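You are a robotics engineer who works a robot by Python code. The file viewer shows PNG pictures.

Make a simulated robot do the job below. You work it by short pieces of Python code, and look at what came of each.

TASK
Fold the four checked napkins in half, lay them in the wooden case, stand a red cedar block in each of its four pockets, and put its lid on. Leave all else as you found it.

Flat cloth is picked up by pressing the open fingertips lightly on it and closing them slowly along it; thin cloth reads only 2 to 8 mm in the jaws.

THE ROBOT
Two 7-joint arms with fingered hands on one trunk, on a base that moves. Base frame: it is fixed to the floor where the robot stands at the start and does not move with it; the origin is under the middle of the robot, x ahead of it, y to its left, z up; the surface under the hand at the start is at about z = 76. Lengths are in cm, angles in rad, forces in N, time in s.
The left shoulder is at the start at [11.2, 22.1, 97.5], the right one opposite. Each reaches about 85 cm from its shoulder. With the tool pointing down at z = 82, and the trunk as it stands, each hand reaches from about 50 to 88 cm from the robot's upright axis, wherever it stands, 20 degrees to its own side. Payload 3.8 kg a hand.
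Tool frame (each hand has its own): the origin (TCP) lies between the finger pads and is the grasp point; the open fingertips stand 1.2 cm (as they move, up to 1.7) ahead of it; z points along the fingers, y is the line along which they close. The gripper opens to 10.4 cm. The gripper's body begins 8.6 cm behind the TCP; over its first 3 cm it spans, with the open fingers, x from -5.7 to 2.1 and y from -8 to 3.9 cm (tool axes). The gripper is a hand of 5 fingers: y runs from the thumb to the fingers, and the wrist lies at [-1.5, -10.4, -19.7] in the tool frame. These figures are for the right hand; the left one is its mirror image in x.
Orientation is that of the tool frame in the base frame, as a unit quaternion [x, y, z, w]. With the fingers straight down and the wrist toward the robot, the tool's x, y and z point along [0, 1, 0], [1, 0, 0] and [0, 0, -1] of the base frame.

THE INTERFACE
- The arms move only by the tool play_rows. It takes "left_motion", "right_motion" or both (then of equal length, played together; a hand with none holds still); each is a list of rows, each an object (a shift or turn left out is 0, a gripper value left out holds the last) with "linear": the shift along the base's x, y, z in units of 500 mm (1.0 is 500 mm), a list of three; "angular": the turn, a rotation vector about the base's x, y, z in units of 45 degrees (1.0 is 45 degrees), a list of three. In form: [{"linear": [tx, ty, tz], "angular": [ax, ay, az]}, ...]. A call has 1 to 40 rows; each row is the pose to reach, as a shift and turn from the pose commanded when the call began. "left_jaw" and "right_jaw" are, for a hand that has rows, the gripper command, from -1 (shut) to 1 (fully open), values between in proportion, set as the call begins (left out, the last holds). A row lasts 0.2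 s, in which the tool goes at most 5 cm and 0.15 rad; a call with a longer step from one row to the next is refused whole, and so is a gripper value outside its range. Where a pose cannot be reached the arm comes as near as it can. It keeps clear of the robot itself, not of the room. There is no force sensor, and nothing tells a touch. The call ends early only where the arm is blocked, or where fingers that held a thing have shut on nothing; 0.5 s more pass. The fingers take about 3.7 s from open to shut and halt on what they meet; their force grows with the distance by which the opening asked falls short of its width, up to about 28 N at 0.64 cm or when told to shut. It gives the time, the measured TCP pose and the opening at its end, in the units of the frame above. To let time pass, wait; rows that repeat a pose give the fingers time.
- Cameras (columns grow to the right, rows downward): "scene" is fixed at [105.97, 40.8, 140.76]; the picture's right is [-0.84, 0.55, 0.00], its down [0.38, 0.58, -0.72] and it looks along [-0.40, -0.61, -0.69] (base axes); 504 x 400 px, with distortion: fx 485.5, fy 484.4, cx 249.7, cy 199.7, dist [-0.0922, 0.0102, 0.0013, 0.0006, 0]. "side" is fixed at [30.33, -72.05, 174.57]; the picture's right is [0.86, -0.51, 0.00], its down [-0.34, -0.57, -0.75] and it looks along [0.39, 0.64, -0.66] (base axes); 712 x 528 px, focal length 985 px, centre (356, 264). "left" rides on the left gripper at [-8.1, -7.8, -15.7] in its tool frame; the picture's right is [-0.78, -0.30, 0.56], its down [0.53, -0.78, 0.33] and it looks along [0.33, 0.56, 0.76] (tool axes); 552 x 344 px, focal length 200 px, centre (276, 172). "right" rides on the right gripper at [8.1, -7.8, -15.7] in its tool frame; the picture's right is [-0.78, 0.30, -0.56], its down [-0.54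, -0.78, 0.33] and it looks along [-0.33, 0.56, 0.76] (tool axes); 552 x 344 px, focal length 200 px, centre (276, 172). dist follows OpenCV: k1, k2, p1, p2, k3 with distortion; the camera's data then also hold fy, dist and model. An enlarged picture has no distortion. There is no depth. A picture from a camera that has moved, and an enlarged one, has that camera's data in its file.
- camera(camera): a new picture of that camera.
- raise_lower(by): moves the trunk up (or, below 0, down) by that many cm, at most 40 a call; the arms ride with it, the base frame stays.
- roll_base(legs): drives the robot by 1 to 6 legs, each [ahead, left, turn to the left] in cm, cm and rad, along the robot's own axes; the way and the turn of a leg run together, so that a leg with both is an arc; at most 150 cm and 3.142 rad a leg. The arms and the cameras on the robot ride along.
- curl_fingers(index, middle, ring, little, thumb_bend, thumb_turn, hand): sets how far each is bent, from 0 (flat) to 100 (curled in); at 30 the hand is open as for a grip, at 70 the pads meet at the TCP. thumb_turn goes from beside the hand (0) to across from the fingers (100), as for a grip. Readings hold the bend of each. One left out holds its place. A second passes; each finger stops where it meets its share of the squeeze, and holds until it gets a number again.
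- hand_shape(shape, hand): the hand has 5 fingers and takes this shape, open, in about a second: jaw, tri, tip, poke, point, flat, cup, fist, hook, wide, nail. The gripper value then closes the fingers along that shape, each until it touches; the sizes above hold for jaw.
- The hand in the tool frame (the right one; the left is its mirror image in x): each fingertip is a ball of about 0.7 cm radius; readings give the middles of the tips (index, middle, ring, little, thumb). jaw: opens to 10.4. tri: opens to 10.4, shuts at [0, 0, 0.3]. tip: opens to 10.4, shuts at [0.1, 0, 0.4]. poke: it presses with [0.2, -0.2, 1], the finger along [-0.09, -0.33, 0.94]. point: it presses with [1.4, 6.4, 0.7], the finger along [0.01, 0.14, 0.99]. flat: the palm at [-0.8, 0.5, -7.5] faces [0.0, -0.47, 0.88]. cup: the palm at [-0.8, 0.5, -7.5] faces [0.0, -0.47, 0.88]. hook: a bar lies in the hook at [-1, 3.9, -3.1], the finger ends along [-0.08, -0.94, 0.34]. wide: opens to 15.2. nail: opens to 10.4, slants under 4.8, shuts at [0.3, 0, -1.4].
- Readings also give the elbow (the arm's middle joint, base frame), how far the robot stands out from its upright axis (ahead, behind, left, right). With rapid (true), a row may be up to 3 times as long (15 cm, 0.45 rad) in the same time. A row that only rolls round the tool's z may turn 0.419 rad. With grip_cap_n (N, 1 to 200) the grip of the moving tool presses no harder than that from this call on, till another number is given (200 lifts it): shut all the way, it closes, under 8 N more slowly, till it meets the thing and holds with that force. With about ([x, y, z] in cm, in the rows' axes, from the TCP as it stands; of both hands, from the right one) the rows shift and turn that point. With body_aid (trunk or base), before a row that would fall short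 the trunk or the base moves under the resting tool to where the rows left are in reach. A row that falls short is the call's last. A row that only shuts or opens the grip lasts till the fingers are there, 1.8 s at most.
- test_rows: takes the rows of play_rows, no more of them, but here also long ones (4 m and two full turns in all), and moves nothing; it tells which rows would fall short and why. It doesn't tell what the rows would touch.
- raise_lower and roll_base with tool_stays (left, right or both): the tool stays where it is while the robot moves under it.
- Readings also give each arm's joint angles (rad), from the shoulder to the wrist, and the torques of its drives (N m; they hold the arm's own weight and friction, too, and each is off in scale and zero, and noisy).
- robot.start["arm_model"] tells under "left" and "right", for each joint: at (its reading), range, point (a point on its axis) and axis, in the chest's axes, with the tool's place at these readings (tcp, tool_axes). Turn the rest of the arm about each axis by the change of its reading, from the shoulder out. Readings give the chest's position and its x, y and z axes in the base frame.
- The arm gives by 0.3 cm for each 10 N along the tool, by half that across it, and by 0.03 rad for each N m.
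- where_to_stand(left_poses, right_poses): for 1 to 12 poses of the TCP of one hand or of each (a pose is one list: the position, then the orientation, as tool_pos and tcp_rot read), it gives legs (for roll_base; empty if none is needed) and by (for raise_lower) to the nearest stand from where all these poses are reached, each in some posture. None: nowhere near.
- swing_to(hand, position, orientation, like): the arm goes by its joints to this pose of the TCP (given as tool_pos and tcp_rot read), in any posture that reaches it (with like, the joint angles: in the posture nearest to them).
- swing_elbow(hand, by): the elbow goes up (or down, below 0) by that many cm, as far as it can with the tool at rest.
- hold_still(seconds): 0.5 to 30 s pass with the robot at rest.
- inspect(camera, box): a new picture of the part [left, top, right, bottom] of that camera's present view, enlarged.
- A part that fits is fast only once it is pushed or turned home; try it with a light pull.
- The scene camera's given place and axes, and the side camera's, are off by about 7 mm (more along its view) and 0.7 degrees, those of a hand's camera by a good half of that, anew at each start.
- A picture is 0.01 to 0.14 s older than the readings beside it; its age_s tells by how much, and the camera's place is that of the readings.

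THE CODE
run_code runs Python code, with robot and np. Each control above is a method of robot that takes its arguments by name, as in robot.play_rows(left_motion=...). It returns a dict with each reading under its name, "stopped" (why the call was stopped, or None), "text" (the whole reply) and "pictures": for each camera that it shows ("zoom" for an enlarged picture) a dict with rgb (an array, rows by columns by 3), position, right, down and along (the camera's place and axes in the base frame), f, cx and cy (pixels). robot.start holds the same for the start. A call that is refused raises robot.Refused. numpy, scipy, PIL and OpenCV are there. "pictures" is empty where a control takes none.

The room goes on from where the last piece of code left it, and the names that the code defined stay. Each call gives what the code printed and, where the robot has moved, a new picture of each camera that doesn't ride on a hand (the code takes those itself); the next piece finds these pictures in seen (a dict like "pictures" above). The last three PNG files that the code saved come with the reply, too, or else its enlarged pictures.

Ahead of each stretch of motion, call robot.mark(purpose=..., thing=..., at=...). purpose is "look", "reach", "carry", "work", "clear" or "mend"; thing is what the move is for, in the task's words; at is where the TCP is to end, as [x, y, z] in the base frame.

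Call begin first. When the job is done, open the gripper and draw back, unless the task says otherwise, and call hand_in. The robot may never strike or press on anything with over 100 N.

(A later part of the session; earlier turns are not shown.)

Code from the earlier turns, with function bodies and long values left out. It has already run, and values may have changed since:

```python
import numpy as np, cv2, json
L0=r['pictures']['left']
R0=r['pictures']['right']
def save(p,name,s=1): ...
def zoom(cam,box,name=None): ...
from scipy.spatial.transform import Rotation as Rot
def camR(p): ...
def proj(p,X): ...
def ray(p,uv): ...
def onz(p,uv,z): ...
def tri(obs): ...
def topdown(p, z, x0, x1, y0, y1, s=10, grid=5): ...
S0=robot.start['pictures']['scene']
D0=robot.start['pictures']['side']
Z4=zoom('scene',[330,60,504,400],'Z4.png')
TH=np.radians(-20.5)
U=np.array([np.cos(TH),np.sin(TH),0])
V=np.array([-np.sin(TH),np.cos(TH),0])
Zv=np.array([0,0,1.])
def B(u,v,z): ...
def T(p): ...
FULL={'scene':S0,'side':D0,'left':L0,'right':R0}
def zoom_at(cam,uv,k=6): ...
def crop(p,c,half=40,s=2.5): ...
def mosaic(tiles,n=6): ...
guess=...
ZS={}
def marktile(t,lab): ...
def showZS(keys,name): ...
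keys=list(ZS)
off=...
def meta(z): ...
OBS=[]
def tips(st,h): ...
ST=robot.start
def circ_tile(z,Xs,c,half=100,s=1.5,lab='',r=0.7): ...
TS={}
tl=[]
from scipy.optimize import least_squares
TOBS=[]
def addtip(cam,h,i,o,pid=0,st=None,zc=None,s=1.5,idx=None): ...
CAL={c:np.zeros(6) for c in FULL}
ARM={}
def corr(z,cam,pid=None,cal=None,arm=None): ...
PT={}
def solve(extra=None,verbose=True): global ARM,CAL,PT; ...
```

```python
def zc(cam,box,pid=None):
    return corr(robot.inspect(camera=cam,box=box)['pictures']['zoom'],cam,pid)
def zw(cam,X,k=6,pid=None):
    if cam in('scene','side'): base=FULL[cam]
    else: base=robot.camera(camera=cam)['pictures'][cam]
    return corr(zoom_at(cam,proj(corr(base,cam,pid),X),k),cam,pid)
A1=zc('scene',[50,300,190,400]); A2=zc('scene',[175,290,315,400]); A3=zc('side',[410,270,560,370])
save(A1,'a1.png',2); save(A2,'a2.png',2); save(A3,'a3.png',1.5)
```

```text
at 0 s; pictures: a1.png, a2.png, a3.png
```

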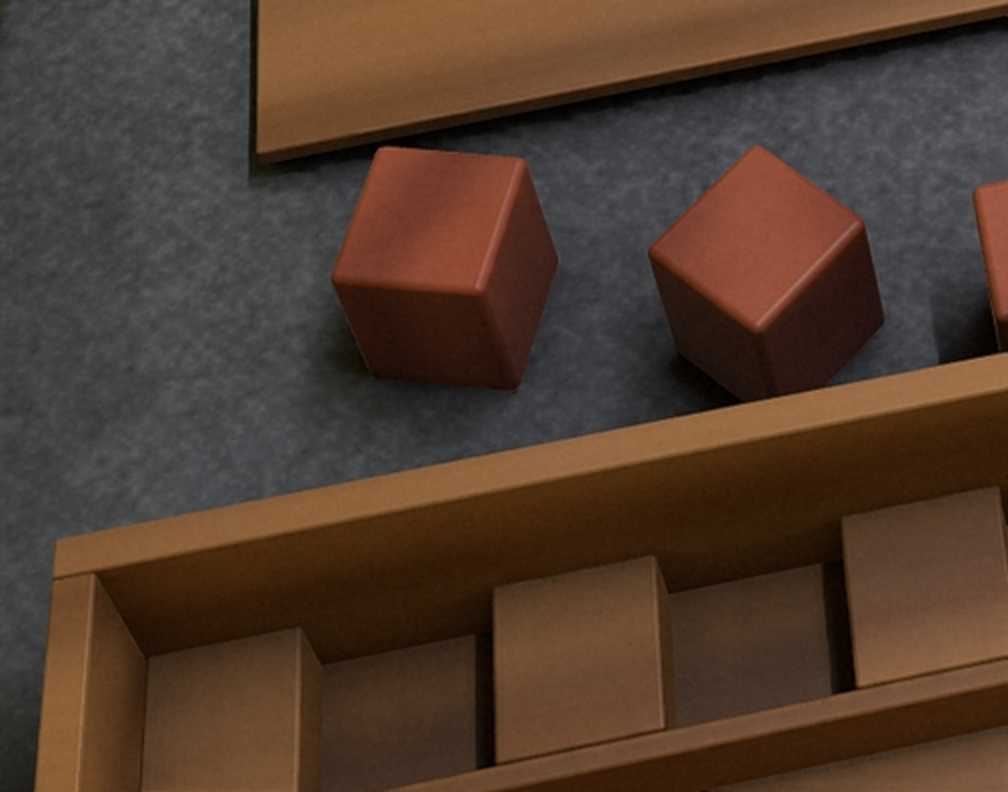

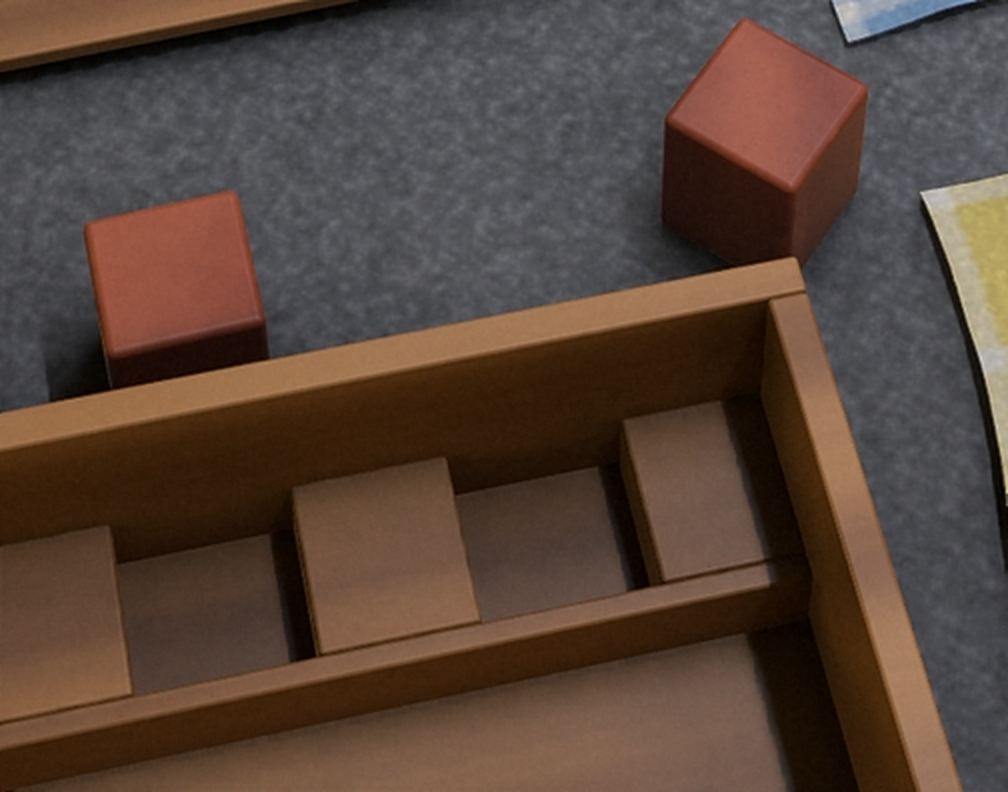

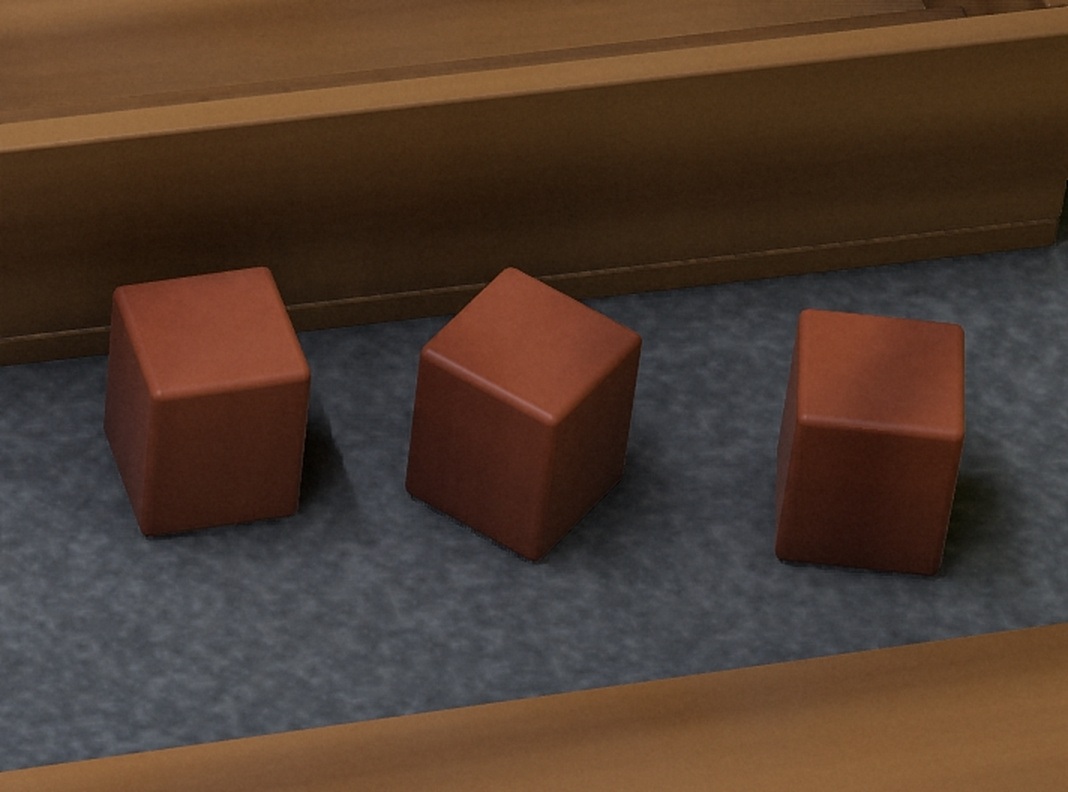

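```python
def px(p,s): return (np.array(p,float)+.5)/s-.5
# blocks: top corners, scene vs side
b4=[((378,145),(964,437)),((527,157),(797,420)),((486,296),(801,308)),((330,280),(965,324))]
b3=[((757,142),(556,425)),((866,222),(419,350)),((759,333),(511,264)),((648,254),(643,338))]
b2=[((84,226),(311,376)),((237,190),(154,397)),((267,322),(113,287)),((107,358),(269,265))]
for nm,bb,Aa in(('b4',b4,A1),('b3',b3,A1),('b2',b2,A2)):
    P=np.array([T(tri([(Aa,px(a,2)),(A3,px(b,1.5))])[0]) for a,b in bb]); print(nm,P.mean(0)); print(P)
    print([round(np.degrees(np.arctan2(*(P[(i+1)%4]-P[i])[1::-1]))%90,1) for i in range(4)],[round(np.linalg.norm(P[(i+1)%4]-P[i]),2) for i in range(4)])
def onplane(p,uv,n,d):
    r=ray(p,uv);o=np.asarray(p['position']); return o+r*(d-o@n)/(r@n)
# case frame
ca=TH+np.radians(-0.8); CU=np.array([np.cos(ca),np.sin(ca),0]); CV=np.array([-np.sin(ca),np.cos(ca),0])
CC=np.mean([PT[k] for k in('cnr','cnl','cfr','cfl')],0); CC0=CC*[1,1,0]
def C(p): p=np.asarray(p)-CC0; return np.stack([p@CU,p@CV,p[...,2]],-1)
def CB(a,b,z): return CC0+a*CU+b*CV+z*Zv
print('centre',T(CC))
print('rim inner',C(onz(A1,px((94,574),2),82.2)),C(onz(A2,px((768,299),2),82.2)))
wv=CC0@CV-11.2+0.8
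for nm,Aa,pts in(('A1',A1,[(147,657),(301,628),(323,664),(493,589),(655,556),(670,594),(842,518),(999,487)]),('A2',A2,[(109,526),(118,564),(293,488),(445,457),(455,495),(622,421),(760,395)])):
    print(nm,[np.round(C(onplane(Aa,px(p,2),CV,wv)),2) for p in pts])
print('case bottom',C(onplane(A3,px((1055,245),1.5),CV,CC0@CV-11.2)),C(onplane(A3,px((1057,218),1.5),CV,CC0@CV-11.2)),C(onplane(A3,px((0,365),1.5),CV,CC0@CV-11.2)))
```

```text
b4 [95.825 34.072 80.098]
[[96.831 32.077 80.115]
 [93.831 33.072 80.116]
 [94.816 36.087 80.053]
 [97.821 35.053 80.106]]
[np.float64(71.7), np.float64(71.9), np.float64(71.0), np.float64(71.6)] [np.float64(3.16), np.float64(3.17), np.float64(3.18), np.float64(3.14)]
b3 [89.386 35.999 80.088]
[[89.212 33.762 80.093]
 [87.191 36.184 80.116]
 [89.562 38.198 80.129]
 [91.58  35.851 80.017]]
[np.float64(39.8), np.float64(40.3), np.float64(40.7), np.float64(41.4)] [np.float64(3.16), np.float64(3.11), np.float64(3.1), np.float64(3.16)]
b2 [83.37  37.418 80.096]
[[84.973 35.913 80.05 ]
 [81.828 35.82  80.109]
 [81.752 38.933 80.11 ]
 [84.925 39.006 80.113]]
[np.float64(1.7), np.float64(1.4), np.float64(1.3), np.float64(0.9)] [np.float64(3.15), np.float64(3.11), np.float64(3.17), np.float64(3.09)]
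centre [87.046 52.114 82.182]
rim inner [ 14.561 -10.325  82.2  ] [-14.513 -10.438  82.2  ]
A1 [array([ 14.53, -10.4 ,  78.72]), array([ 11.73, -10.4 ,  78.64]), array([ 11.67, -10.4 ,  77.1 ]), array([  8.16, -10.4 ,  78.66]), array([  5.11, -10.4 ,  78.68]), array([  5.06, -10.4 ,  77.09]), array([  1.52, -10.4 ,  78.7 ]), array([ -1.53, -10.4 ,  78.68])]
A2 [array([ -1.51, -10.4 ,  78.68]), array([ -1.55, -10.4 ,  77.13]), array([ -5.11, -10.4 ,  78.72]), array([ -8.12, -10.4 ,  78.73]), array([ -8.29, -10.4 ,  77.16]), array([-11.69, -10.4 ,  78.75]), array([-14.51, -10.4 ,  78.69])]
case bottom [ 15.317 -11.2    76.256] [ 15.246 -11.2    77.024] [ -6.747 -11.2    76.258]
at 0 s; pictures: none, as the robot has not moved
```

```python
Z4c=corr(Z4,'scene')
for nm,p in (('cyl far end',(812,250)),('cyl near',(880,292)),('plate corner',(886,132)),('plate near',(1000,195)),('chest front',(897,50)),('base edge far',(790,357)),('button',(951,568)),('base edge left',(1000,680))):
    print(nm,[np.round(onplane(Z4c,px(p,2),np.array([0,1.,0]),y),1) for y in(-25,-10,0,10,25)])
def ori(yaw,roll=0,pitch=0,base=TH):
    # yaw (deg, from the table's forward way); pitch>0 leans fingers forward along tool y; roll about tool y
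    R0=np.array([[0,1,0],[1,0,0],[0,0,-1.]]).T
    return Rot.from_euler('z',base+np.radians(yaw))*Rot.from_matrix(R0)*Rot.from_euler('x',-np.radians(pitch))*Rot.from_euler('y',np.radians(roll))
def pose(p,R): return [float(x) for x in list(p)+list(R.as_quat())]
def stand_from(r,cur):
    x,y,h=cur
    for a,l,t in r['legs']:
        if abs(t)<1e-6: dx,dy=a,l
        else:
            s_,c_=np.sin(t)/t,(1-np.cos(t))/t; dx,dy=a*s_-l*c_,a*c_+l*s_
        x+=dx*np.cos(h)-dy*np.sin(h); y+=dx*np.sin(h)+dy*np.cos(h); h+=t
    return T([x,y,0])[:2],np.degrees(h-TH)
for u in (85,95,105,115):
    r=robot.where_to_stand(left_poses=[pose(B(u,50,78),ori(-90))],right_poses=[pose(B(u-16,50,78),ori(90))])
    print(u,r['text'], stand_from(r,ST['robot x, y, heading']) if r.get('legs') is not None else None)
```

```text
cyl far end [array([ -4.6, -25. ,  44.2]), array([ 20.6, -10. ,  66.2]), array([37.4,  0. , 80.9]), array([54.3, 10. , 95.5]), array([ 79.5,  25. , 117.5])]
cyl near [array([-27.5, -25. ,  25. ]), array([  3. , -10. ,  51.4]), array([23.3,  0. , 69. ]), array([43.6, 10. , 86.6]), array([ 74.2,  25. , 113. ])]
plate corner [array([-12.7, -25. ,  60.5]), array([ 14.4, -10. ,  78.7]), array([32.5,  0. , 90.9]), array([ 50.6,  10. , 103.1]), array([ 77.6,  25. , 121.3])]
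plate near [array([-53.4, -25. ,  33.4]), array([-16.9, -10. ,  57.9]), array([ 7.4,  0. , 74.2]), array([31.7, 10. , 90.5]), array([ 68.1,  25. , 115. ])]
chest front [array([ -8.6, -25. ,  73.7]), array([ 17.5, -10. ,  88.9]), array([35.,  0., 99.]), array([ 52.4,  10. , 109.2]), array([ 78.6,  25. , 124.4])]
base edge far [array([ -8.3, -25. ,  21.2]), array([ 17.8, -10. ,  48.5]), array([35.2,  0. , 66.6]), array([52.6, 10. , 84.8]), array([ 78.7,  25. , 112.1])]
button [array([-136.1,  -25. , -141.9]), array([-80.7, -10. , -77.2]), array([-43.7,   0. , -34. ]), array([-6.7, 10. ,  9.1]), array([48.7, 25. , 73.8])]
base edge left [array([-314.8,  -25. , -394.9]), array([-218.3,  -10. , -272.1]), array([-154. ,    0. , -190.2]), array([ -89.7,   10. , -108.3]), array([ 6.8, 25. , 14.5])]
85 legs: [[45.0, 30.0, 0.0], [0.0, 0.0, -0.262]]
by: 0.0 (array([31.701, 44.163]), np.float64(5.774984665137843))
95 legs: [[45.0, 30.0, 0.0], [0.0, 0.0, -0.524]]
by: 0.0 (array([31.701, 44.163]), np.float64(-9.236509567289726))
105 legs: None
by: None None
115 legs: None
by: None None
at 0 s; pictures: scene, side
```

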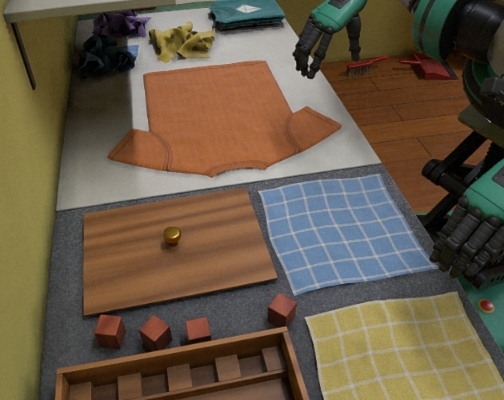

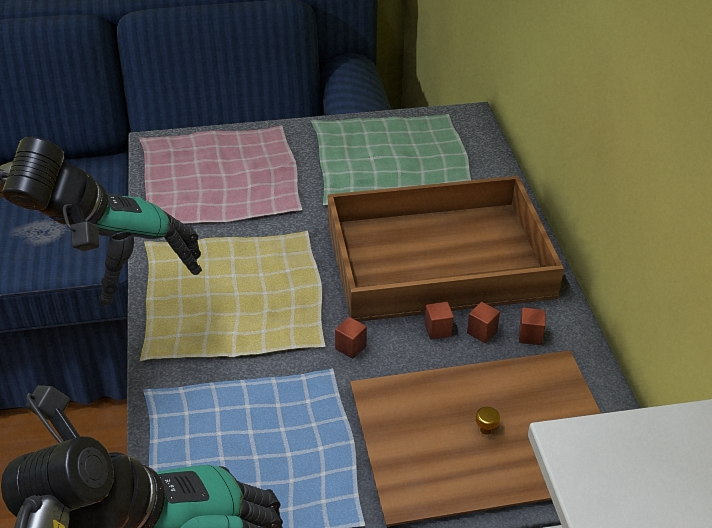

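```python
AM=ST['arm_model']
def fk(h,q,full=False):
    m=AM[h]; R=np.eye(3); t=np.zeros(3); pts=[];axs=[]
    for i in range(7):
        a=np.array(m['axis'][i]);a=a/np.linalg.norm(a); p=np.array(m['point'][i])
        pts.append(R@p+t); axs.append(R@a)
        Ri=Rot.from_rotvec(a*(q[i]-m['at'][i])).as_matrix()
        t=t+R@(p-Ri@p); R=R@Ri
    P=R@np.array(m['tcp'])+t; O=R@np.array(m['tool_axes']).T
    return (P,O,np.array(pts),np.array(axs)) if full else (P,O)
CH0=np.array([7.49-0.31,0,98.93]); PITCH=np.arcsin(0.3609)
def chest(stand,dz=0):
    u,v,hd=stand; Rz=Rot.from_euler('z',TH+np.radians(hd)).as_matrix()
    return B(u,v,0)+Rz@(CH0+[0,0,dz]), Rz@Rot.from_euler('y',PITCH).as_matrix()
def ik(h,P,R,ch,q0=None,it=80):
    cp,cR=ch; Pt=cR.T@(P-cp); Rt=cR.T@R.as_matrix()
    rg=np.array(AM[h]['range']); lo,hi=rg[:,0]+.05,rg[:,1]-.05
    q=np.array(AM[h]['at'] if q0 is None else q0,float)
    for k in range(it):
        p,O,pts,axs=fk(h,q,True)
        e=np.r_[(Pt-p)/30,Rot.from_matrix(Rt@O.T).as_rotvec()]
        if np.linalg.norm(e)<1e-3: break
        J=np.vstack([np.cross(axs,p-pts).T/30,axs.T]); W=np.ones(7)
        for _ in range(2):
            Jw=J*W; dq=W*(Jw.T@np.linalg.solve(Jw@Jw.T+0.003*np.eye(6),e))
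            W=np.where(((q<=lo+1e-6)&(dq<0))|((q>=hi-1e-6)&(dq>0)),0,W)
        dq*=min(1,0.3/np.abs(dq).max()) if np.abs(dq).max()>0 else 1
        q=np.clip(q+dq,lo,hi)
    p,O,pts,axs=fk(h,q,True)
    return q,np.linalg.norm(Pt-p),np.degrees(np.linalg.norm(Rot.from_matrix(Rt@O.T).as_rotvec())),T(pts@cR.T+cp)
for h in('left','right'):
    P,O,pts,axs=fk(h,AM[h]['at'],True); print(h,'roll axis in tool',O.T@axs[6],'wrist',O.T@(pts[5]-P))
print('z axis for roll 30, left yaw -90',T(ori(-90,30).apply([0,0,1])),' right yaw 90',T(ori(90,30).apply([0,0,1])))
def rep(h,p,R,stand,dz=0):
    q,e,a,pts=ik(h,B(*p),R,chest(stand,dz))
    return f'{h[0]} {p} err {e:.1f} {a:.0f} q {np.round(q,2)} elb {np.round(pts[3])} wr {np.round(pts[5])}'
for stand in[(10,50,0),(14,50,0),(12,50,-15)]:
    print(stand)
    for yaw,roll in[(-90,30),(-90,45),(-65,20),(-65,35),(-45,0),(-45,25)]:
        print(yaw,roll,rep('left',(94,48,78.5),ori(yaw,roll),stand))
    for yaw,roll in[(90,0),(90,-20),(65,0),(65,-20)]:
        print(yaw,roll,rep('right',(79,48,78.5),ori(yaw,roll),stand))
```

```text
left roll axis in tool [-0.    -0.602 -0.799] wrist [  1.503 -10.437 -19.723]
right roll axis in tool [-0.     0.602  0.799] wrist [ -1.501 -10.446 -19.727]
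z axis for roll 30, left yaw -90 [ 0.5    0.    -0.866]  right yaw 90 [-0.5    0.    -0.866]
(10, 50, 0)
-90 30 l (94, 48, 78.5) err 4.0 1 q [ 1.79 -0.05 -1.05  0.38  1.53 -0.97 -1.53] elb [50. 68. 95.] wr [81. 59. 95.]
-90 45 l (94, 48, 78.5) err 0.0 0 q [ 1.77 -0.03 -1.09  0.42  1.57 -0.75 -1.67] elb [50. 69. 94.] wr [81. 58. 93.]
-65 20 l (94, 48, 78.5) err 4.0 1 q [ 1.83 -0.07 -1.17  0.4   1.36 -0.91 -0.88] elb [50. 67. 95.] wr [81. 56. 96.]
-65 35 l (94, 48, 78.5) err 0.2 0 q [ 1.86 -0.22 -1.1   0.19  1.19 -0.72 -1.01] elb [49. 63. 97.] wr [80. 53. 95.]
-45 0 l (94, 48, 78.5) err 6.3 2 q [ 1.82 -0.07 -1.07  0.38  1.28 -1.02 -0.45] elb [50. 68. 95.] wr [81. 57. 96.]
-45 25 l (94, 48, 78.5) err 2.6 1 q [ 1.87 -0.14 -1.39  0.38  1.14 -0.84 -0.33] elb [49. 65. 96.] wr [79. 51. 96.]
90 0 r (79, 48, 78.5) err 6.2 8 q [-1.1   2.52  1.43  1.35  2.2  -0.97 -1.01] elb [ 46.  13. 100.] wr [73. 32. 98.]
90 -20 r (79, 48, 78.5) err 2.8 3 q [-1.1   2.52  1.42  1.46  1.96 -0.76 -1.  ] elb [ 46.  13. 100.] wr [71. 35. 97.]
65 0 r (79, 48, 78.5) err 4.1 5 q [-1.1   2.52  1.43  1.43  1.91 -0.82 -0.44] elb [ 46.  13. 100.] wr [71. 34. 98.]
65 -20 r (79, 48, 78.5) err 13.9 14 q [-1.1   2.52  1.73  1.56  1.27 -0.92 -0.24] elb [ 46.  13. 101.] wr [ 67.  37. 108.]
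(14, 50, 0)
-90 30 l (94, 48, 78.5) err 0.0 0 q [ 1.82 -0.07 -1.01  0.35  1.51 -1.01 -1.53] elb [54. 68. 96.] wr [85. 58. 96.]
-90 45 l (94, 48, 78.5) err 0.0 0 q [ 1.7   0.23 -1.22  0.94  1.42 -0.71 -1.29] elb [53. 76. 92.] wr [81. 58. 94.]
-65 20 l (94, 48, 78.5) err 0.0 0 q [ 1.86 -0.14 -1.03  0.3   1.27 -0.96 -0.93] elb [53. 66. 97.] wr [85. 55. 98.]
-65 35 l (94, 48, 78.5) err 0.0 0 q [ 1.74  0.11 -1.23  0.87  0.98 -0.85 -0.56] elb [54. 72. 93.] wr [80. 53. 96.]
-45 0 l (94, 48, 78.5) err 2.6 1 q [ 1.84 -0.07 -1.06  0.38  1.29 -1.05 -0.43] elb [54. 67. 96.] wr [85. 57. 97.]
-45 25 l (94, 48, 78.5) err 0.0 0 q [ 1.8  -0.06 -1.19  0.63  0.87 -0.97 -0.22] elb [54. 68. 95.] wr [82. 50. 97.]
90 0 r (79, 48, 78.5) err 4.1 5 q [-1.1   2.52  1.44  1.41  2.17 -0.99 -0.95] elb [ 50.  13. 100.] wr [76. 34. 98.]
90 -20 r (79, 48, 78.5) err 0.7 1 q [-1.1   2.52  1.43  1.53  1.88 -0.79 -0.89] elb [ 50.  13. 100.] wr [73. 37. 97.]
65 0 r (79, 48, 78.5) err 2.0 2 q [-1.1   2.52  1.44  1.49  1.86 -0.85 -0.35] elb [ 50.  13. 100.] wr [74. 36. 98.]
65 -20 r (79, 48, 78.5) err 7.8 8 q [-1.1   2.52  1.61  1.66  1.27 -0.91 -0.11] elb [ 50.  13. 100.] wr [ 69.  40. 104.]
(12, 50, -15)
-90 30 l (94, 48, 78.5) err 0.0 0 q [ 1.64  0.5  -0.96  0.93  1.44 -1.03 -1.26] elb [57. 73. 91.] wr [85. 58. 96.]
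-90 45 l (94, 48, 78.5) err 0.0 0 q [ 1.58  0.68 -1.09  1.24  1.33 -0.74 -1.15] elb [55. 78. 90.] wr [81. 58. 94.]
-65 20 l (94, 48, 78.5) err 0.0 0 q [ 1.68  0.46 -1.    0.93  1.17 -1.06 -0.64] elb [57. 72. 92.] wr [85. 55. 98.]
-65 35 l (94, 48, 78.5) err 0.0 0 q [ 1.64  0.56 -1.12  1.21  0.91 -0.93 -0.45] elb [56. 75. 91.] wr [80. 53. 96.]
-45 0 l (94, 48, 78.5) err 0.0 0 q [ 1.75  0.34 -0.92  0.65  1.2  -1.15 -0.36] elb [57. 68. 94.] wr [88. 56. 98.]
-45 25 l (94, 48, 78.5) err 0.0 0 q [ 1.69  0.45 -1.11  1.07  0.81 -1.1  -0.08] elb [57. 72. 92.] wr [82. 50. 97.]
90 0 r (79, 48, 78.5) err 14.9 17 q [-1.1   2.52  1.43  1.66  2.16 -0.77 -0.99] elb [ 37.   5. 100.] wr [63. 25. 97.]
90 -20 r (79, 48, 78.5) err 12.2 12 q [-1.1   2.52  1.41  1.73  1.92 -0.58 -1.  ] elb [ 37.   5. 100.] wr [61. 27. 96.]
65 0 r (79, 48, 78.5) err 13.2 14 q [-1.1   2.52  1.43  1.71  1.85 -0.63 -0.4 ] elb [ 37.   5. 100.] wr [62. 27. 97.]
65 -20 r (79, 48, 78.5) err 12.1 11 q [-1.1   2.52  1.39  1.83  1.31 -0.54 -0.14] elb [ 37.   5. 100.] wr [59. 29. 95.]
at 0 s; pictures: none, as the robot has not moved
```

```python
from scipy.interpolate import CubicSpline, PchipInterpolator
from scipy.spatial.transform import Slerp
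HS=('left','right')
CUR=ST
CMD={h:(np.array(ST[h+'_tool_pos']),Rot.from_quat(ST[h+'_tcp_rot'])) for h in HS}
def sync(r,hs=HS):
    for h in hs: CMD[h]=(np.array(r[h+'_tool_pos']),Rot.from_quat(r[h+'_tcp_rot']))
def rows_of(h,poses):
    p0,R0=CMD[h]
    return [{'linear':[float(x) for x in (np.asarray(p)-p0)/50],'angular':[float(x) for x in (R*R0.inv()).as_rotvec()/(np.pi/4)]} for p,R in poses]
def curve(h,wps,n,ease=True,start=None,knots=None):
    P=[(start or CMD[h])]+list(wps); pos=np.array([p for p,_ in P]); Rs=Rot.concatenate([r for _,r in P])
    if knots is None:
        d=[max(np.linalg.norm(pos[i+1]-pos[i]),25*(Rs[i+1]*Rs[i].inv()).magnitude(),1e-3) for i in range(len(P)-1)]
        k=np.r_[0,np.cumsum(d)]; k/=k[-1]
    else: k=np.array(knots,float)
    t=np.arange(1,n+1)/n
    if ease: t=0.35*t+0.65*(3*t**2-2*t**3)
    t=np.clip(t,0,1)
    pp=PchipInterpolator(k,pos)(t); rr=Slerp(k,Rs)(t)
    return [(pp[i],rr[i]) for i in range(n)]
def maxstep(h,poses):
    P=[CMD[h]]+list(poses)
    return round(max(np.linalg.norm(P[i+1][0]-P[i][0]) for i in range(len(poses))),2),round(max((P[i+1][1]*P[i][1].inv()).magnitude() for i in range(len(poses))),3)
def status(r,hs=HS):
    print('t',r['clock'],'stopped',r['stopped'],'base',np.round(T(list(r['robot x, y, heading'][:2])+[0])[:2],1),round(np.degrees(r['robot x, y, heading'][2]-TH),1),'chest z',r['chest position'][2])
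    for h in hs:
        e=(Rot.from_quat(r[h+'_tcp_rot'])*CMD[h][1].inv()).as_rotvec()
        print(h,'at',np.round(T(r[h+'_tool_pos']),2),'off',np.round(T(np.array(r[h+'_tool_pos'])-CMD[h][0]),2),np.round(np.degrees(T(e)),1),'w',r[h+'_gripper_width'],'q',r[h+'_joint angles'],'elb',np.round(T(r[h+'_elbow'])))
def play(left=None,right=None,quiet=False,**kw):
    global CUR
    a=dict(kw)
    if left is not None: a['left_motion']=rows_of('left',left)
    if right is not None: a['right_motion']=rows_of('right',right)
    r=robot.play_rows(**a); CUR=r
    for h,ps in(('left',left),('right',right)):
        if ps is not None: CMD[h]=(np.array(ps[-1][0]),ps[-1][1])
    if not quiet or r['stopped']: status(r)
    if r['stopped']: print(r['text'][:900]); sync(r)
    return r
def test(left=None,right=None):
    a={}
    if left is not None: a['left_motion']=rows_of('left',left)
    if right is not None: a['right_motion']=rows_of('right',right)
    return robot.test_rows(**a)['text']
def leg_to(stand):
    x,y,h=CUR['robot x, y, heading']; g=B(stand[0],stand[1],0); t=TH+np.radians(stand[2])-h
    dx,dy=g[0]-x,g[1]-y; dx,dy=dx*np.cos(h)+dy*np.sin(h),-dx*np.sin(h)+dy*np.cos(h)
    if abs(t)<1e-6: return [float(dx),float(dy),0.]
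    s_,c_=np.sin(t)/t,(1-np.cos(t))/t
    a,l=np.linalg.solve([[s_,-c_],[c_,s_]],[dx,dy]); return [float(a),float(l),float(t)]
def emul(stand,poses):
    # poses as they would lie relative to the robot if it stood at stand
    x,y,h=CUR['robot x, y, heading']; Rr=Rot.from_euler('z',h-TH-np.radians(stand[2]))
    return [(Rr.apply(p-B(stand[0],stand[1],0))+[x,y,0],Rr*R) for p,R in poses]
QG=[1.6,0.9,-0.9,1.7,1.2,-1.2,-0.3]
def rep(h,p,R,stand,dz=0):
    q,e,a,pts=ik(h,B(*p),R,chest(stand,dz),QG)
    return f'{h[0]} {p} err {e:.1f} {a:.0f} q {np.round(q,2)} elb {np.round(pts[3])} wr {np.round(pts[5])}'
for stand in[(14,52,-6),(14,62,-10)]:
    print(stand)
    for (u,v) in[(87,48),(87,66),(85,81),(54.8,81),(54.8,50),(54.8,20.5)]:
        print(rep('left',(u+7.5,v,78),ori(-90,25),stand)); print(rep('right',(u-7.5,v,78),ori(90,-10),stand))
stand=(14,52,-6)
Ls=[(B(u+7.5,v,z),ori(-90,25)) for u,v,z in[(54.8,50,88),(54.8,50,77.5),(54.8,50,95),(87,66,92),(87,48,79)]]
Rs=[(B(u-7.5,v,z),ori(90,-10)) for u,v,z in[(54.8,50,88),(54.8,50,77.5),(54.8,50,95),(87,66,92),(87,48,79)]]
print(test(emul(stand,Ls),emul(stand,Rs)))
```

```text
(14, 52, -6)
l (94.5, 48, 78) err 0.0 0 q [ 1.82  0.02 -0.97  0.35  1.49 -1.08 -1.46] elb [56. 68. 96.] wr [87. 58. 97.]
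r (79.5, 48, 78) err 0.0 0 q [ 1.66  0.26 -1.06  1.12  1.56 -1.31 -1.01] elb [50. 21. 91.] wr [78. 38. 98.]
l (94.5, 66, 78) err 0.0 0 q [ 1.71  0.46 -0.92  0.67  1.59 -1.23 -1.57] elb [55. 81. 93.] wr [87. 76. 97.]
r (79.5, 66, 78) err 0.0 0 q [ 1.78 -0.29 -1.09  0.57  1.46 -1.19 -1.  ] elb [51. 37. 95.] wr [78. 56. 98.]
l (92.5, 81, 78) err 0.0 0 q [ 1.72  0.64 -0.86  0.55  1.68 -1.38 -1.83] elb [53. 86. 94.] wr [86. 91. 97.]
r (77.5, 81, 78) err 5.5 7 q [ 1.83 -0.35 -1.39  0.74  1.57 -0.9  -0.7 ] elb [50. 39. 95.] wr [71. 64. 97.]
l (62.3, 81, 78) err 0.0 0 q [ 1.24  1.94 -1.03  2.19  2.32 -0.79 -1.64] elb [ 25. 101. 104.] wr [55. 91. 97.]
r (47.3, 81, 78) err 0.0 0 q [ 1.6  -0.35 -1.4   1.6   0.98 -1.25  0.15] elb [49. 39. 89.] wr [45. 71. 98.]
l (62.3, 50, 78) err 0.0 0 q [ 1.39  0.86 -1.06  2.3   1.09 -1.14 -0.27] elb [48. 91. 88.] wr [55. 60. 97.]
r (47.3, 50, 78) err 0.8 1 q [ 1.38  0.71 -1.08  2.46  1.3  -1.3  -0.13] elb [42. 10. 86.] wr [46. 40. 98.]
l (62.3, 20.5, 78) err 0.0 0 q [ 1.65 -0.14 -1.33  1.44  0.83 -1.15 -0.07] elb [54. 63. 90.] wr [55. 31. 97.]
r (47.3, 20.5, 78) err 0.0 0 q [ 1.2   1.96 -0.94  2.35  2.35 -1.04 -1.52] elb [ 14.   2. 105.] wr [45. 10. 98.]
(14, 62, -10)
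l (94.5, 48, 78) err 1.4 1 q [ 1.9  -0.18 -0.98  0.08  1.49 -0.98 -1.48] elb [55. 69. 98.] wr [86. 58. 96.]
r (79.5, 48, 78) err 0.0 0 q [ 1.67  0.32 -1.03  1.05  1.63 -1.39 -1.19] elb [47. 27. 91.] wr [78. 38. 98.]
l (94.5, 66, 78) err 0.0 0 q [ 1.67  0.45 -0.95  0.82  1.51 -1.14 -1.35] elb [57. 88. 92.] wr [87. 76. 97.]
r (79.5, 66, 78) err 0.0 0 q [ 1.72 -0.09 -1.1   0.82  1.51 -1.26 -1.02] elb [50. 38. 93.] wr [78. 56. 98.]
l (92.5, 81, 78) err 0.0 0 q [ 1.58  0.76 -0.87  0.96  1.66 -1.25 -1.52] elb [53. 96. 91.] wr [86. 91. 97.]
r (77.5, 81, 78) err 2.0 3 q [ 1.94 -0.35 -1.57  0.66  1.93 -0.95 -0.91] elb [49. 46. 97.] wr [73. 69. 97.]
l (62.3, 81, 78) err 0.0 0 q [ 1.18  1.9  -0.94  2.39  2.04 -0.64 -1.21] elb [ 30. 111. 104.] wr [55. 91. 97.]
r (47.3, 81, 78) err 0.0 0 q [ 1.57 -0.1  -1.37  1.92  1.03 -1.29  0.12] elb [48. 39. 88.] wr [45. 71. 98.]
l (62.3, 50, 78) err 0.0 0 q [ 1.48  0.61 -1.17  2.17  0.92 -1.23 -0.09] elb [54. 92. 87.] wr [55. 60. 97.]
r (47.3, 50, 78) err 1.2 2 q [ 1.24  1.01 -0.86  2.46  1.58 -1.26 -0.51] elb [31. 13. 88.] wr [47. 40. 98.]
l (62.3, 20.5, 78) err 0.7 1 q [ 1.91 -0.35 -1.57  1.04  1.1  -0.91  0.  ] elb [52. 65. 97.] wr [55. 32. 96.]
r (47.3, 20.5, 78) err 0.0 0 q [ 1.14  1.87 -0.9   2.05  2.39 -1.24 -1.74] elb [ 13.  11. 103.] wr [45. 10. 98.]
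right hand would fall short: row 4, 5 (row 4: joint 2 at its end (1 is at the shoulder); short by 26.4 cm and 0.0 rad; another posture of the arm reaches the last pose; with body_aid the robot looks for a place from which the rows are in reach)
left fingertips at the last pose, as now bent (base frame): [[80.9, -0.9, 78.5], [82.5, -0.9, 79.2], [83.8, -0.8, 80.2], [84.4, -0.5, 82.6], [80.1, 10.7, 78.9]]
right fingertips at the last pose, as now bent (base frame): [[64.7, 8.9, 78.6], [66.3, 9.2, 78.8], [67.9, 9.4, 79.5], [69.1, 9.3, 81.7], [66.5, -2.6, 78.8]]
at 0 s; pictures: scene, side
```

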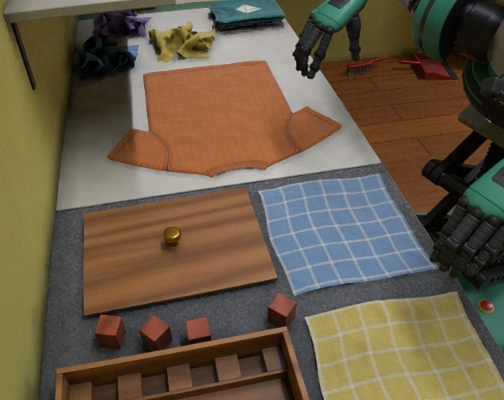

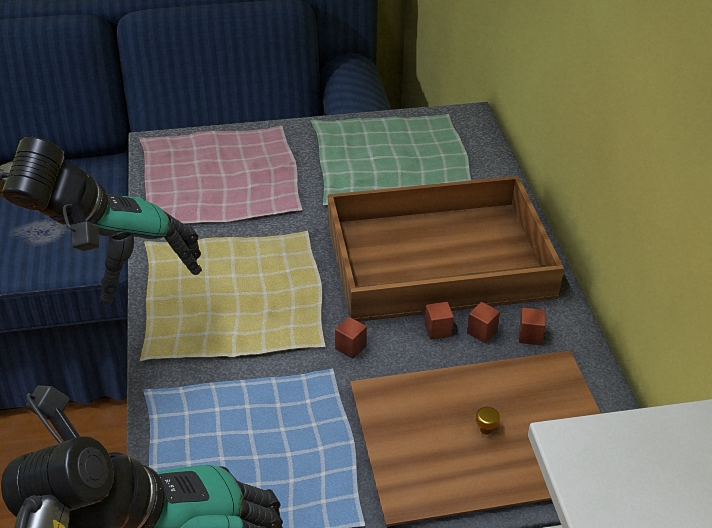

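```python
def tdT(p,z,u0,u1,v0,v1,s=16,grid=5,marks=(),gam=1):
    vs=v1-(np.arange(int((v1-v0)*s))+.5)/s; us=u1-(np.arange(int((u1-u0)*s))+.5)/s
    Vv,Uu=np.meshgrid(vs,us); P=Uu[...,None]*U+Vv[...,None]*V+z*Zv
    uv=proj(p,P).astype(np.float32); uv[((P-np.asarray(p['position']))@camR(p)[2])<=0]=-100
    im=cv2.remap(np.ascontiguousarray(p['rgb']).astype(np.uint8),uv[...,0],uv[...,1],cv2.INTER_CUBIC)
    if gam!=1: im=(255*(im/255.)**gam).astype(np.uint8)
    ov=im.copy()
    for x in np.arange(np.ceil(u0/grid)*grid,u1,grid): cv2.line(ov,(0,int((u1-x)*s)),(im.shape[1],int((u1-x)*s)),(255,0,0),1)
    for y in np.arange(np.ceil(v0/grid)*grid,v1,grid): cv2.line(ov,(int((v1-y)*s),0),(int((v1-y)*s),im.shape[0]),(255,0,0),1)
    im=cv2.addWeighted(im,.65,ov,.35,0)
    for x in np.arange(np.ceil(u0/grid)*grid,u1,grid): cv2.putText(im,'%g'%x,(2,int((u1-x)*s)-2),0,.4,(255,255,0),1)
    for y in np.arange(np.ceil(v0/grid)*grid,v1,grid): cv2.putText(im,'%g'%y,(int((v1-y)*s)+2,12),0,.4,(255,255,0),1)
    for m in marks: cv2.drawMarker(im,(int((v1-m[1])*s),int((u1-m[0])*s)),(255,0,255),cv2.MARKER_CROSS,10,1)
    return im
a=zc('scene',[250,150,450,310]); b=zc('right',[0,20,300,210],0); c=zc('left',[330,0,552,260],0)
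save(np.hstack([tdT(p,76.4,39,71,5,37,14) for p in(a,b,c)]),'t1.png')
a=zc('side',[125,100,490,380])
save(tdT(a,76.4,39,101,34,97,15),'t2.png')
st0=(T([0.31,0.04,0])[0],T([0.31,0.04,0])[1],20.8)
for z in(86,78,95):
    print(rep('left',(62.3,20.5,z),ori(-90,25),st0)); print(rep('right',(47.3,20.5,z),ori(90,-10),st0))
```

```text
l (62.3, 20.5, 86) err 0.0 0 q [ 1.72  0.33 -1.    1.26  1.63 -1.33 -1.25] elb [26. 41. 93.] wr [ 55.  31. 105.]
r (47.3, 20.5, 86) err 0.0 0 q [ 1.64  0.54 -1.02  1.99  1.25 -1.4   0.06] elb [ 47. -20.  91.] wr [ 45.  10. 106.]
l (62.3, 20.5, 78) err 0.0 0 q [ 1.59  0.36 -1.05  1.29  1.59 -1.21 -1.32] elb [25. 42. 89.] wr [55. 31. 97.]
r (47.3, 20.5, 78) err 0.0 0 q [ 1.49  0.59 -1.1   2.02  1.11 -1.27  0.03] elb [ 46. -21.  88.] wr [45. 10. 98.]
l (62.3, 20.5, 95) err 0.0 0 q [ 1.89  0.26 -0.95  1.14  1.67 -1.46 -1.21] elb [28. 40. 98.] wr [ 55.  31. 114.]
r (47.3, 20.5, 95) err 0.0 0 q [ 1.82  0.46 -0.93  1.87  1.39 -1.54  0.06] elb [ 48. -17.  96.] wr [ 45.  10. 115.]
at 0 s; pictures: t1.png, t2.png
```

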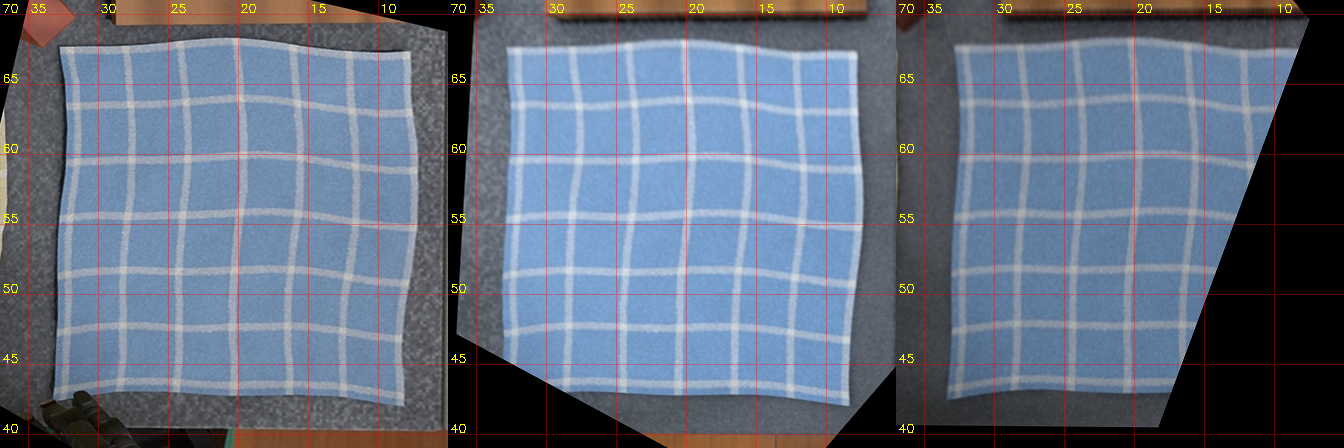

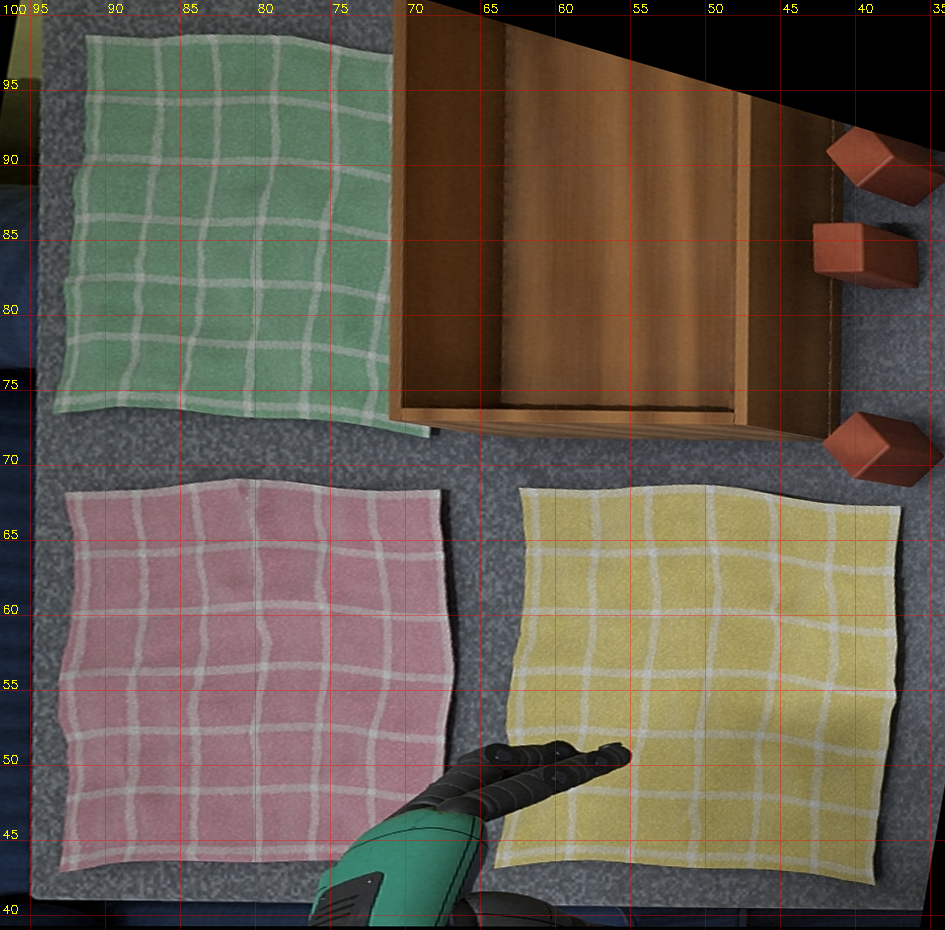

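```python
NAP={'blue':(55.3,20.2,-1.2),'yellow':(55.7,50.3,-4.0),'pink':(55.9,80.0,-1.0),'green':(85.7,79.7,-4.5)}
HALF=8.5; ROLL={'left':20,'right':-5}; PIT={'left':0,'right':0}
def pair(u,v,z,yaw=0,half=None,tilt=0,dz=(0,0),dv=(0,0)):
    half=HALF if half is None else half; a=np.radians(yaw); out={}
    ax=np.cos(a)*U+np.sin(a)*V
    for i,(h,s) in enumerate((('left',1),('right',-1))):
        R=Rot.from_euler('z',TH+np.radians(yaw-90*s))*Rot.from_matrix(np.array([[0,1,0],[1,0,0],[0,0,-1.]]).T)*Rot.from_euler('y',np.radians(ROLL[h]))
        R=Rot.from_rotvec(ax*np.radians(tilt+PIT[h]))*R
        out[h]=(B(u,v+dv[i],z+dz[i])+s*half*ax,R)
    return out
def jaw(w): return float(np.clip(2*w/10.4-1,-1,1))
u,v,yw=NAP['blue']; g=pair(u,v,85,yw)
robot.mark(purpose='reach',thing='blue checked napkin',at=[float(x) for x in pair(u,v,77.6,yw)['right'][0]])
r=robot.swing_to(hand='right',position=[float(x) for x in g['right'][0]],orientation=[float(x) for x in g['right'][1].as_quat()],like=[1.6,0.6,-1.0,2.0,1.25,-1.4,0.05])
CUR=r; sync(r,['right']); status(r)
L=curve('left',[g['left']],18); print(maxstep('left',L)); print(test(L,[g['right']]*18))
```

```text
t 3.1 stopped None base [0.3 0.1] 20.8 chest z 98.86
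left at [45.14 38.8  90.43] off [-0.03 -0.02  0.05] [0. 0. 0.] w 10.37 q [1.606, 0.974, -0.784, 2.084, 1.098, -1.724, 0.873] elb [11. 52. 93.]
right at [46.86 20.4  84.92] off [0. 0. 0.] [0. 0. 0.] w 10.37 q [1.658, 0.553, -1.054, 1.962, 1.321, -1.365, 0.089] elb [ 47. -20.  91.]
(np.float64(1.98), 0.145)
every row is in reach
left fingertips at the last pose, as now bent (base frame): [[64.1, -8.8, 84.6], [65.6, -9.5, 85.1], [66.9, -10.1, 86.0], [67.8, -10.1, 88.3], [69.0, 1.9, 84.8]]
right fingertips at the last pose, as now bent (base frame): [[52.5, 8.3, 84.7], [54.1, 7.8, 84.8], [55.7, 7.2, 85.3], [56.8, 6.5, 87.4], [48.8, -2.8, 84.9]]
at 3 s; pictures: scene, side
```

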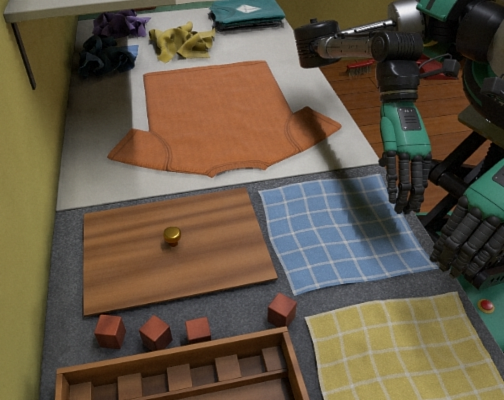

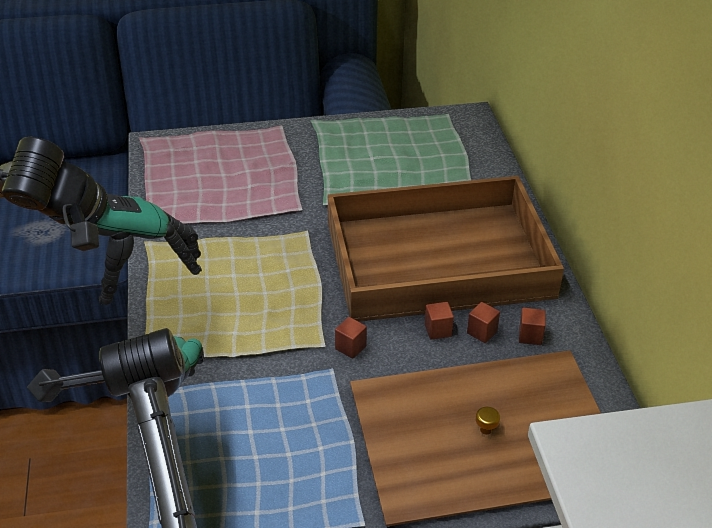

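```python
g=pair(u,v,80,yw)
Rm=Slerp([0,1],Rot.concatenate([CMD['left'][1],g['left'][1]]))(0.5)
L=curve('left',[(B(58,32,87.5),Rm),g['left']],19); R_=curve('right',[g['right']],19)
print(maxstep('left',L)); t=test(L,R_); print(t)
if t.startswith('every'):
    r=play(L,R_,left_jaw=jaw(5.5),right_jaw=jaw(5.5))
    for h in HS: print(h,r[h+'_fingertips'],r[h+'_bend'],r[h+'_joint torques']); print(T(tips(r,h)))
    L1=robot.camera(camera='left')['pictures']['left']; R1=robot.camera(camera='right')['pictures']['right']
    save(L1,'L1.png',2); save(R1,'R1.png',2)
```

```text
(np.float64(1.93), 0.138)
every row is in reach
left fingertips at the last pose, as now bent (base frame): [[64.1, -8.8, 79.6], [65.6, -9.5, 80.1], [66.9, -10.1, 81.0], [67.8, -10.1, 83.3], [69.0, 1.9, 79.8]]
right fingertips at the last pose, as now bent (base frame): [[52.5, 8.3, 79.7], [54.1, 7.8, 79.8], [55.7, 7.2, 80.3], [56.8, 6.5, 82.4], [48.8, -2.8, 79.9]]
t 7.4 stopped None base [0.3 0.1] 20.8 chest z 98.93
left at [63.8  19.94 79.98] off [-0.   -0.08 -0.02] [-0.2  0.2  0.1] w 5.45 q [1.632, 0.215, -0.942, 1.08, 1.546, -1.384, -1.349] elb [28. 38. 90.]
right at [46.76 20.37 80.05] off [-0.04 -0.01  0.05] [-0.2 -0.1  0.4] w 5.45 q [1.564, 0.581, -1.105, 1.988, 1.237, -1.286, 0.066] elb [ 46. -21.  89.]
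left [[-0.57, 3.37, 0.33], [1.1, 3.54, 0.45], [2.73, 3.48, -0.01], [4.33, 3.82, -1.26], [0.04, -3.53, 0.3]] [49.0, 49.0, 49.0, 49.0, 49.0, 100.0] [18.01, 0.26, 5.57, 4.68, 0.92, 0.82, -0.07]
[[63.309 16.581 79.488]
 [64.917 16.383 79.943]
 [66.295 16.421 80.929]
 [67.369 16.067 82.649]
 [64.    23.47  79.699]]
right [[0.55, 3.49, 0.4], [-1.15, 3.48, 0.37], [-2.71, 3.48, 0.0], [-4.33, 3.71, -1.17], [-0.05, -3.54, 0.33]] [49.0, 49.0, 49.0, 49.0, 49.0, 100.0] [13.18, -0.43, 7.82, 1.81, -0.17, 0.81, -0.07]
[[46.298 23.861 79.59 ]
 [47.989 23.826 79.77 ]
 [49.51  23.806 80.276]
 [51.024 24.018 81.583]
 [46.786 16.823 79.739]]
at 7 s; pictures: scene, side, L1.png, R1.png
```

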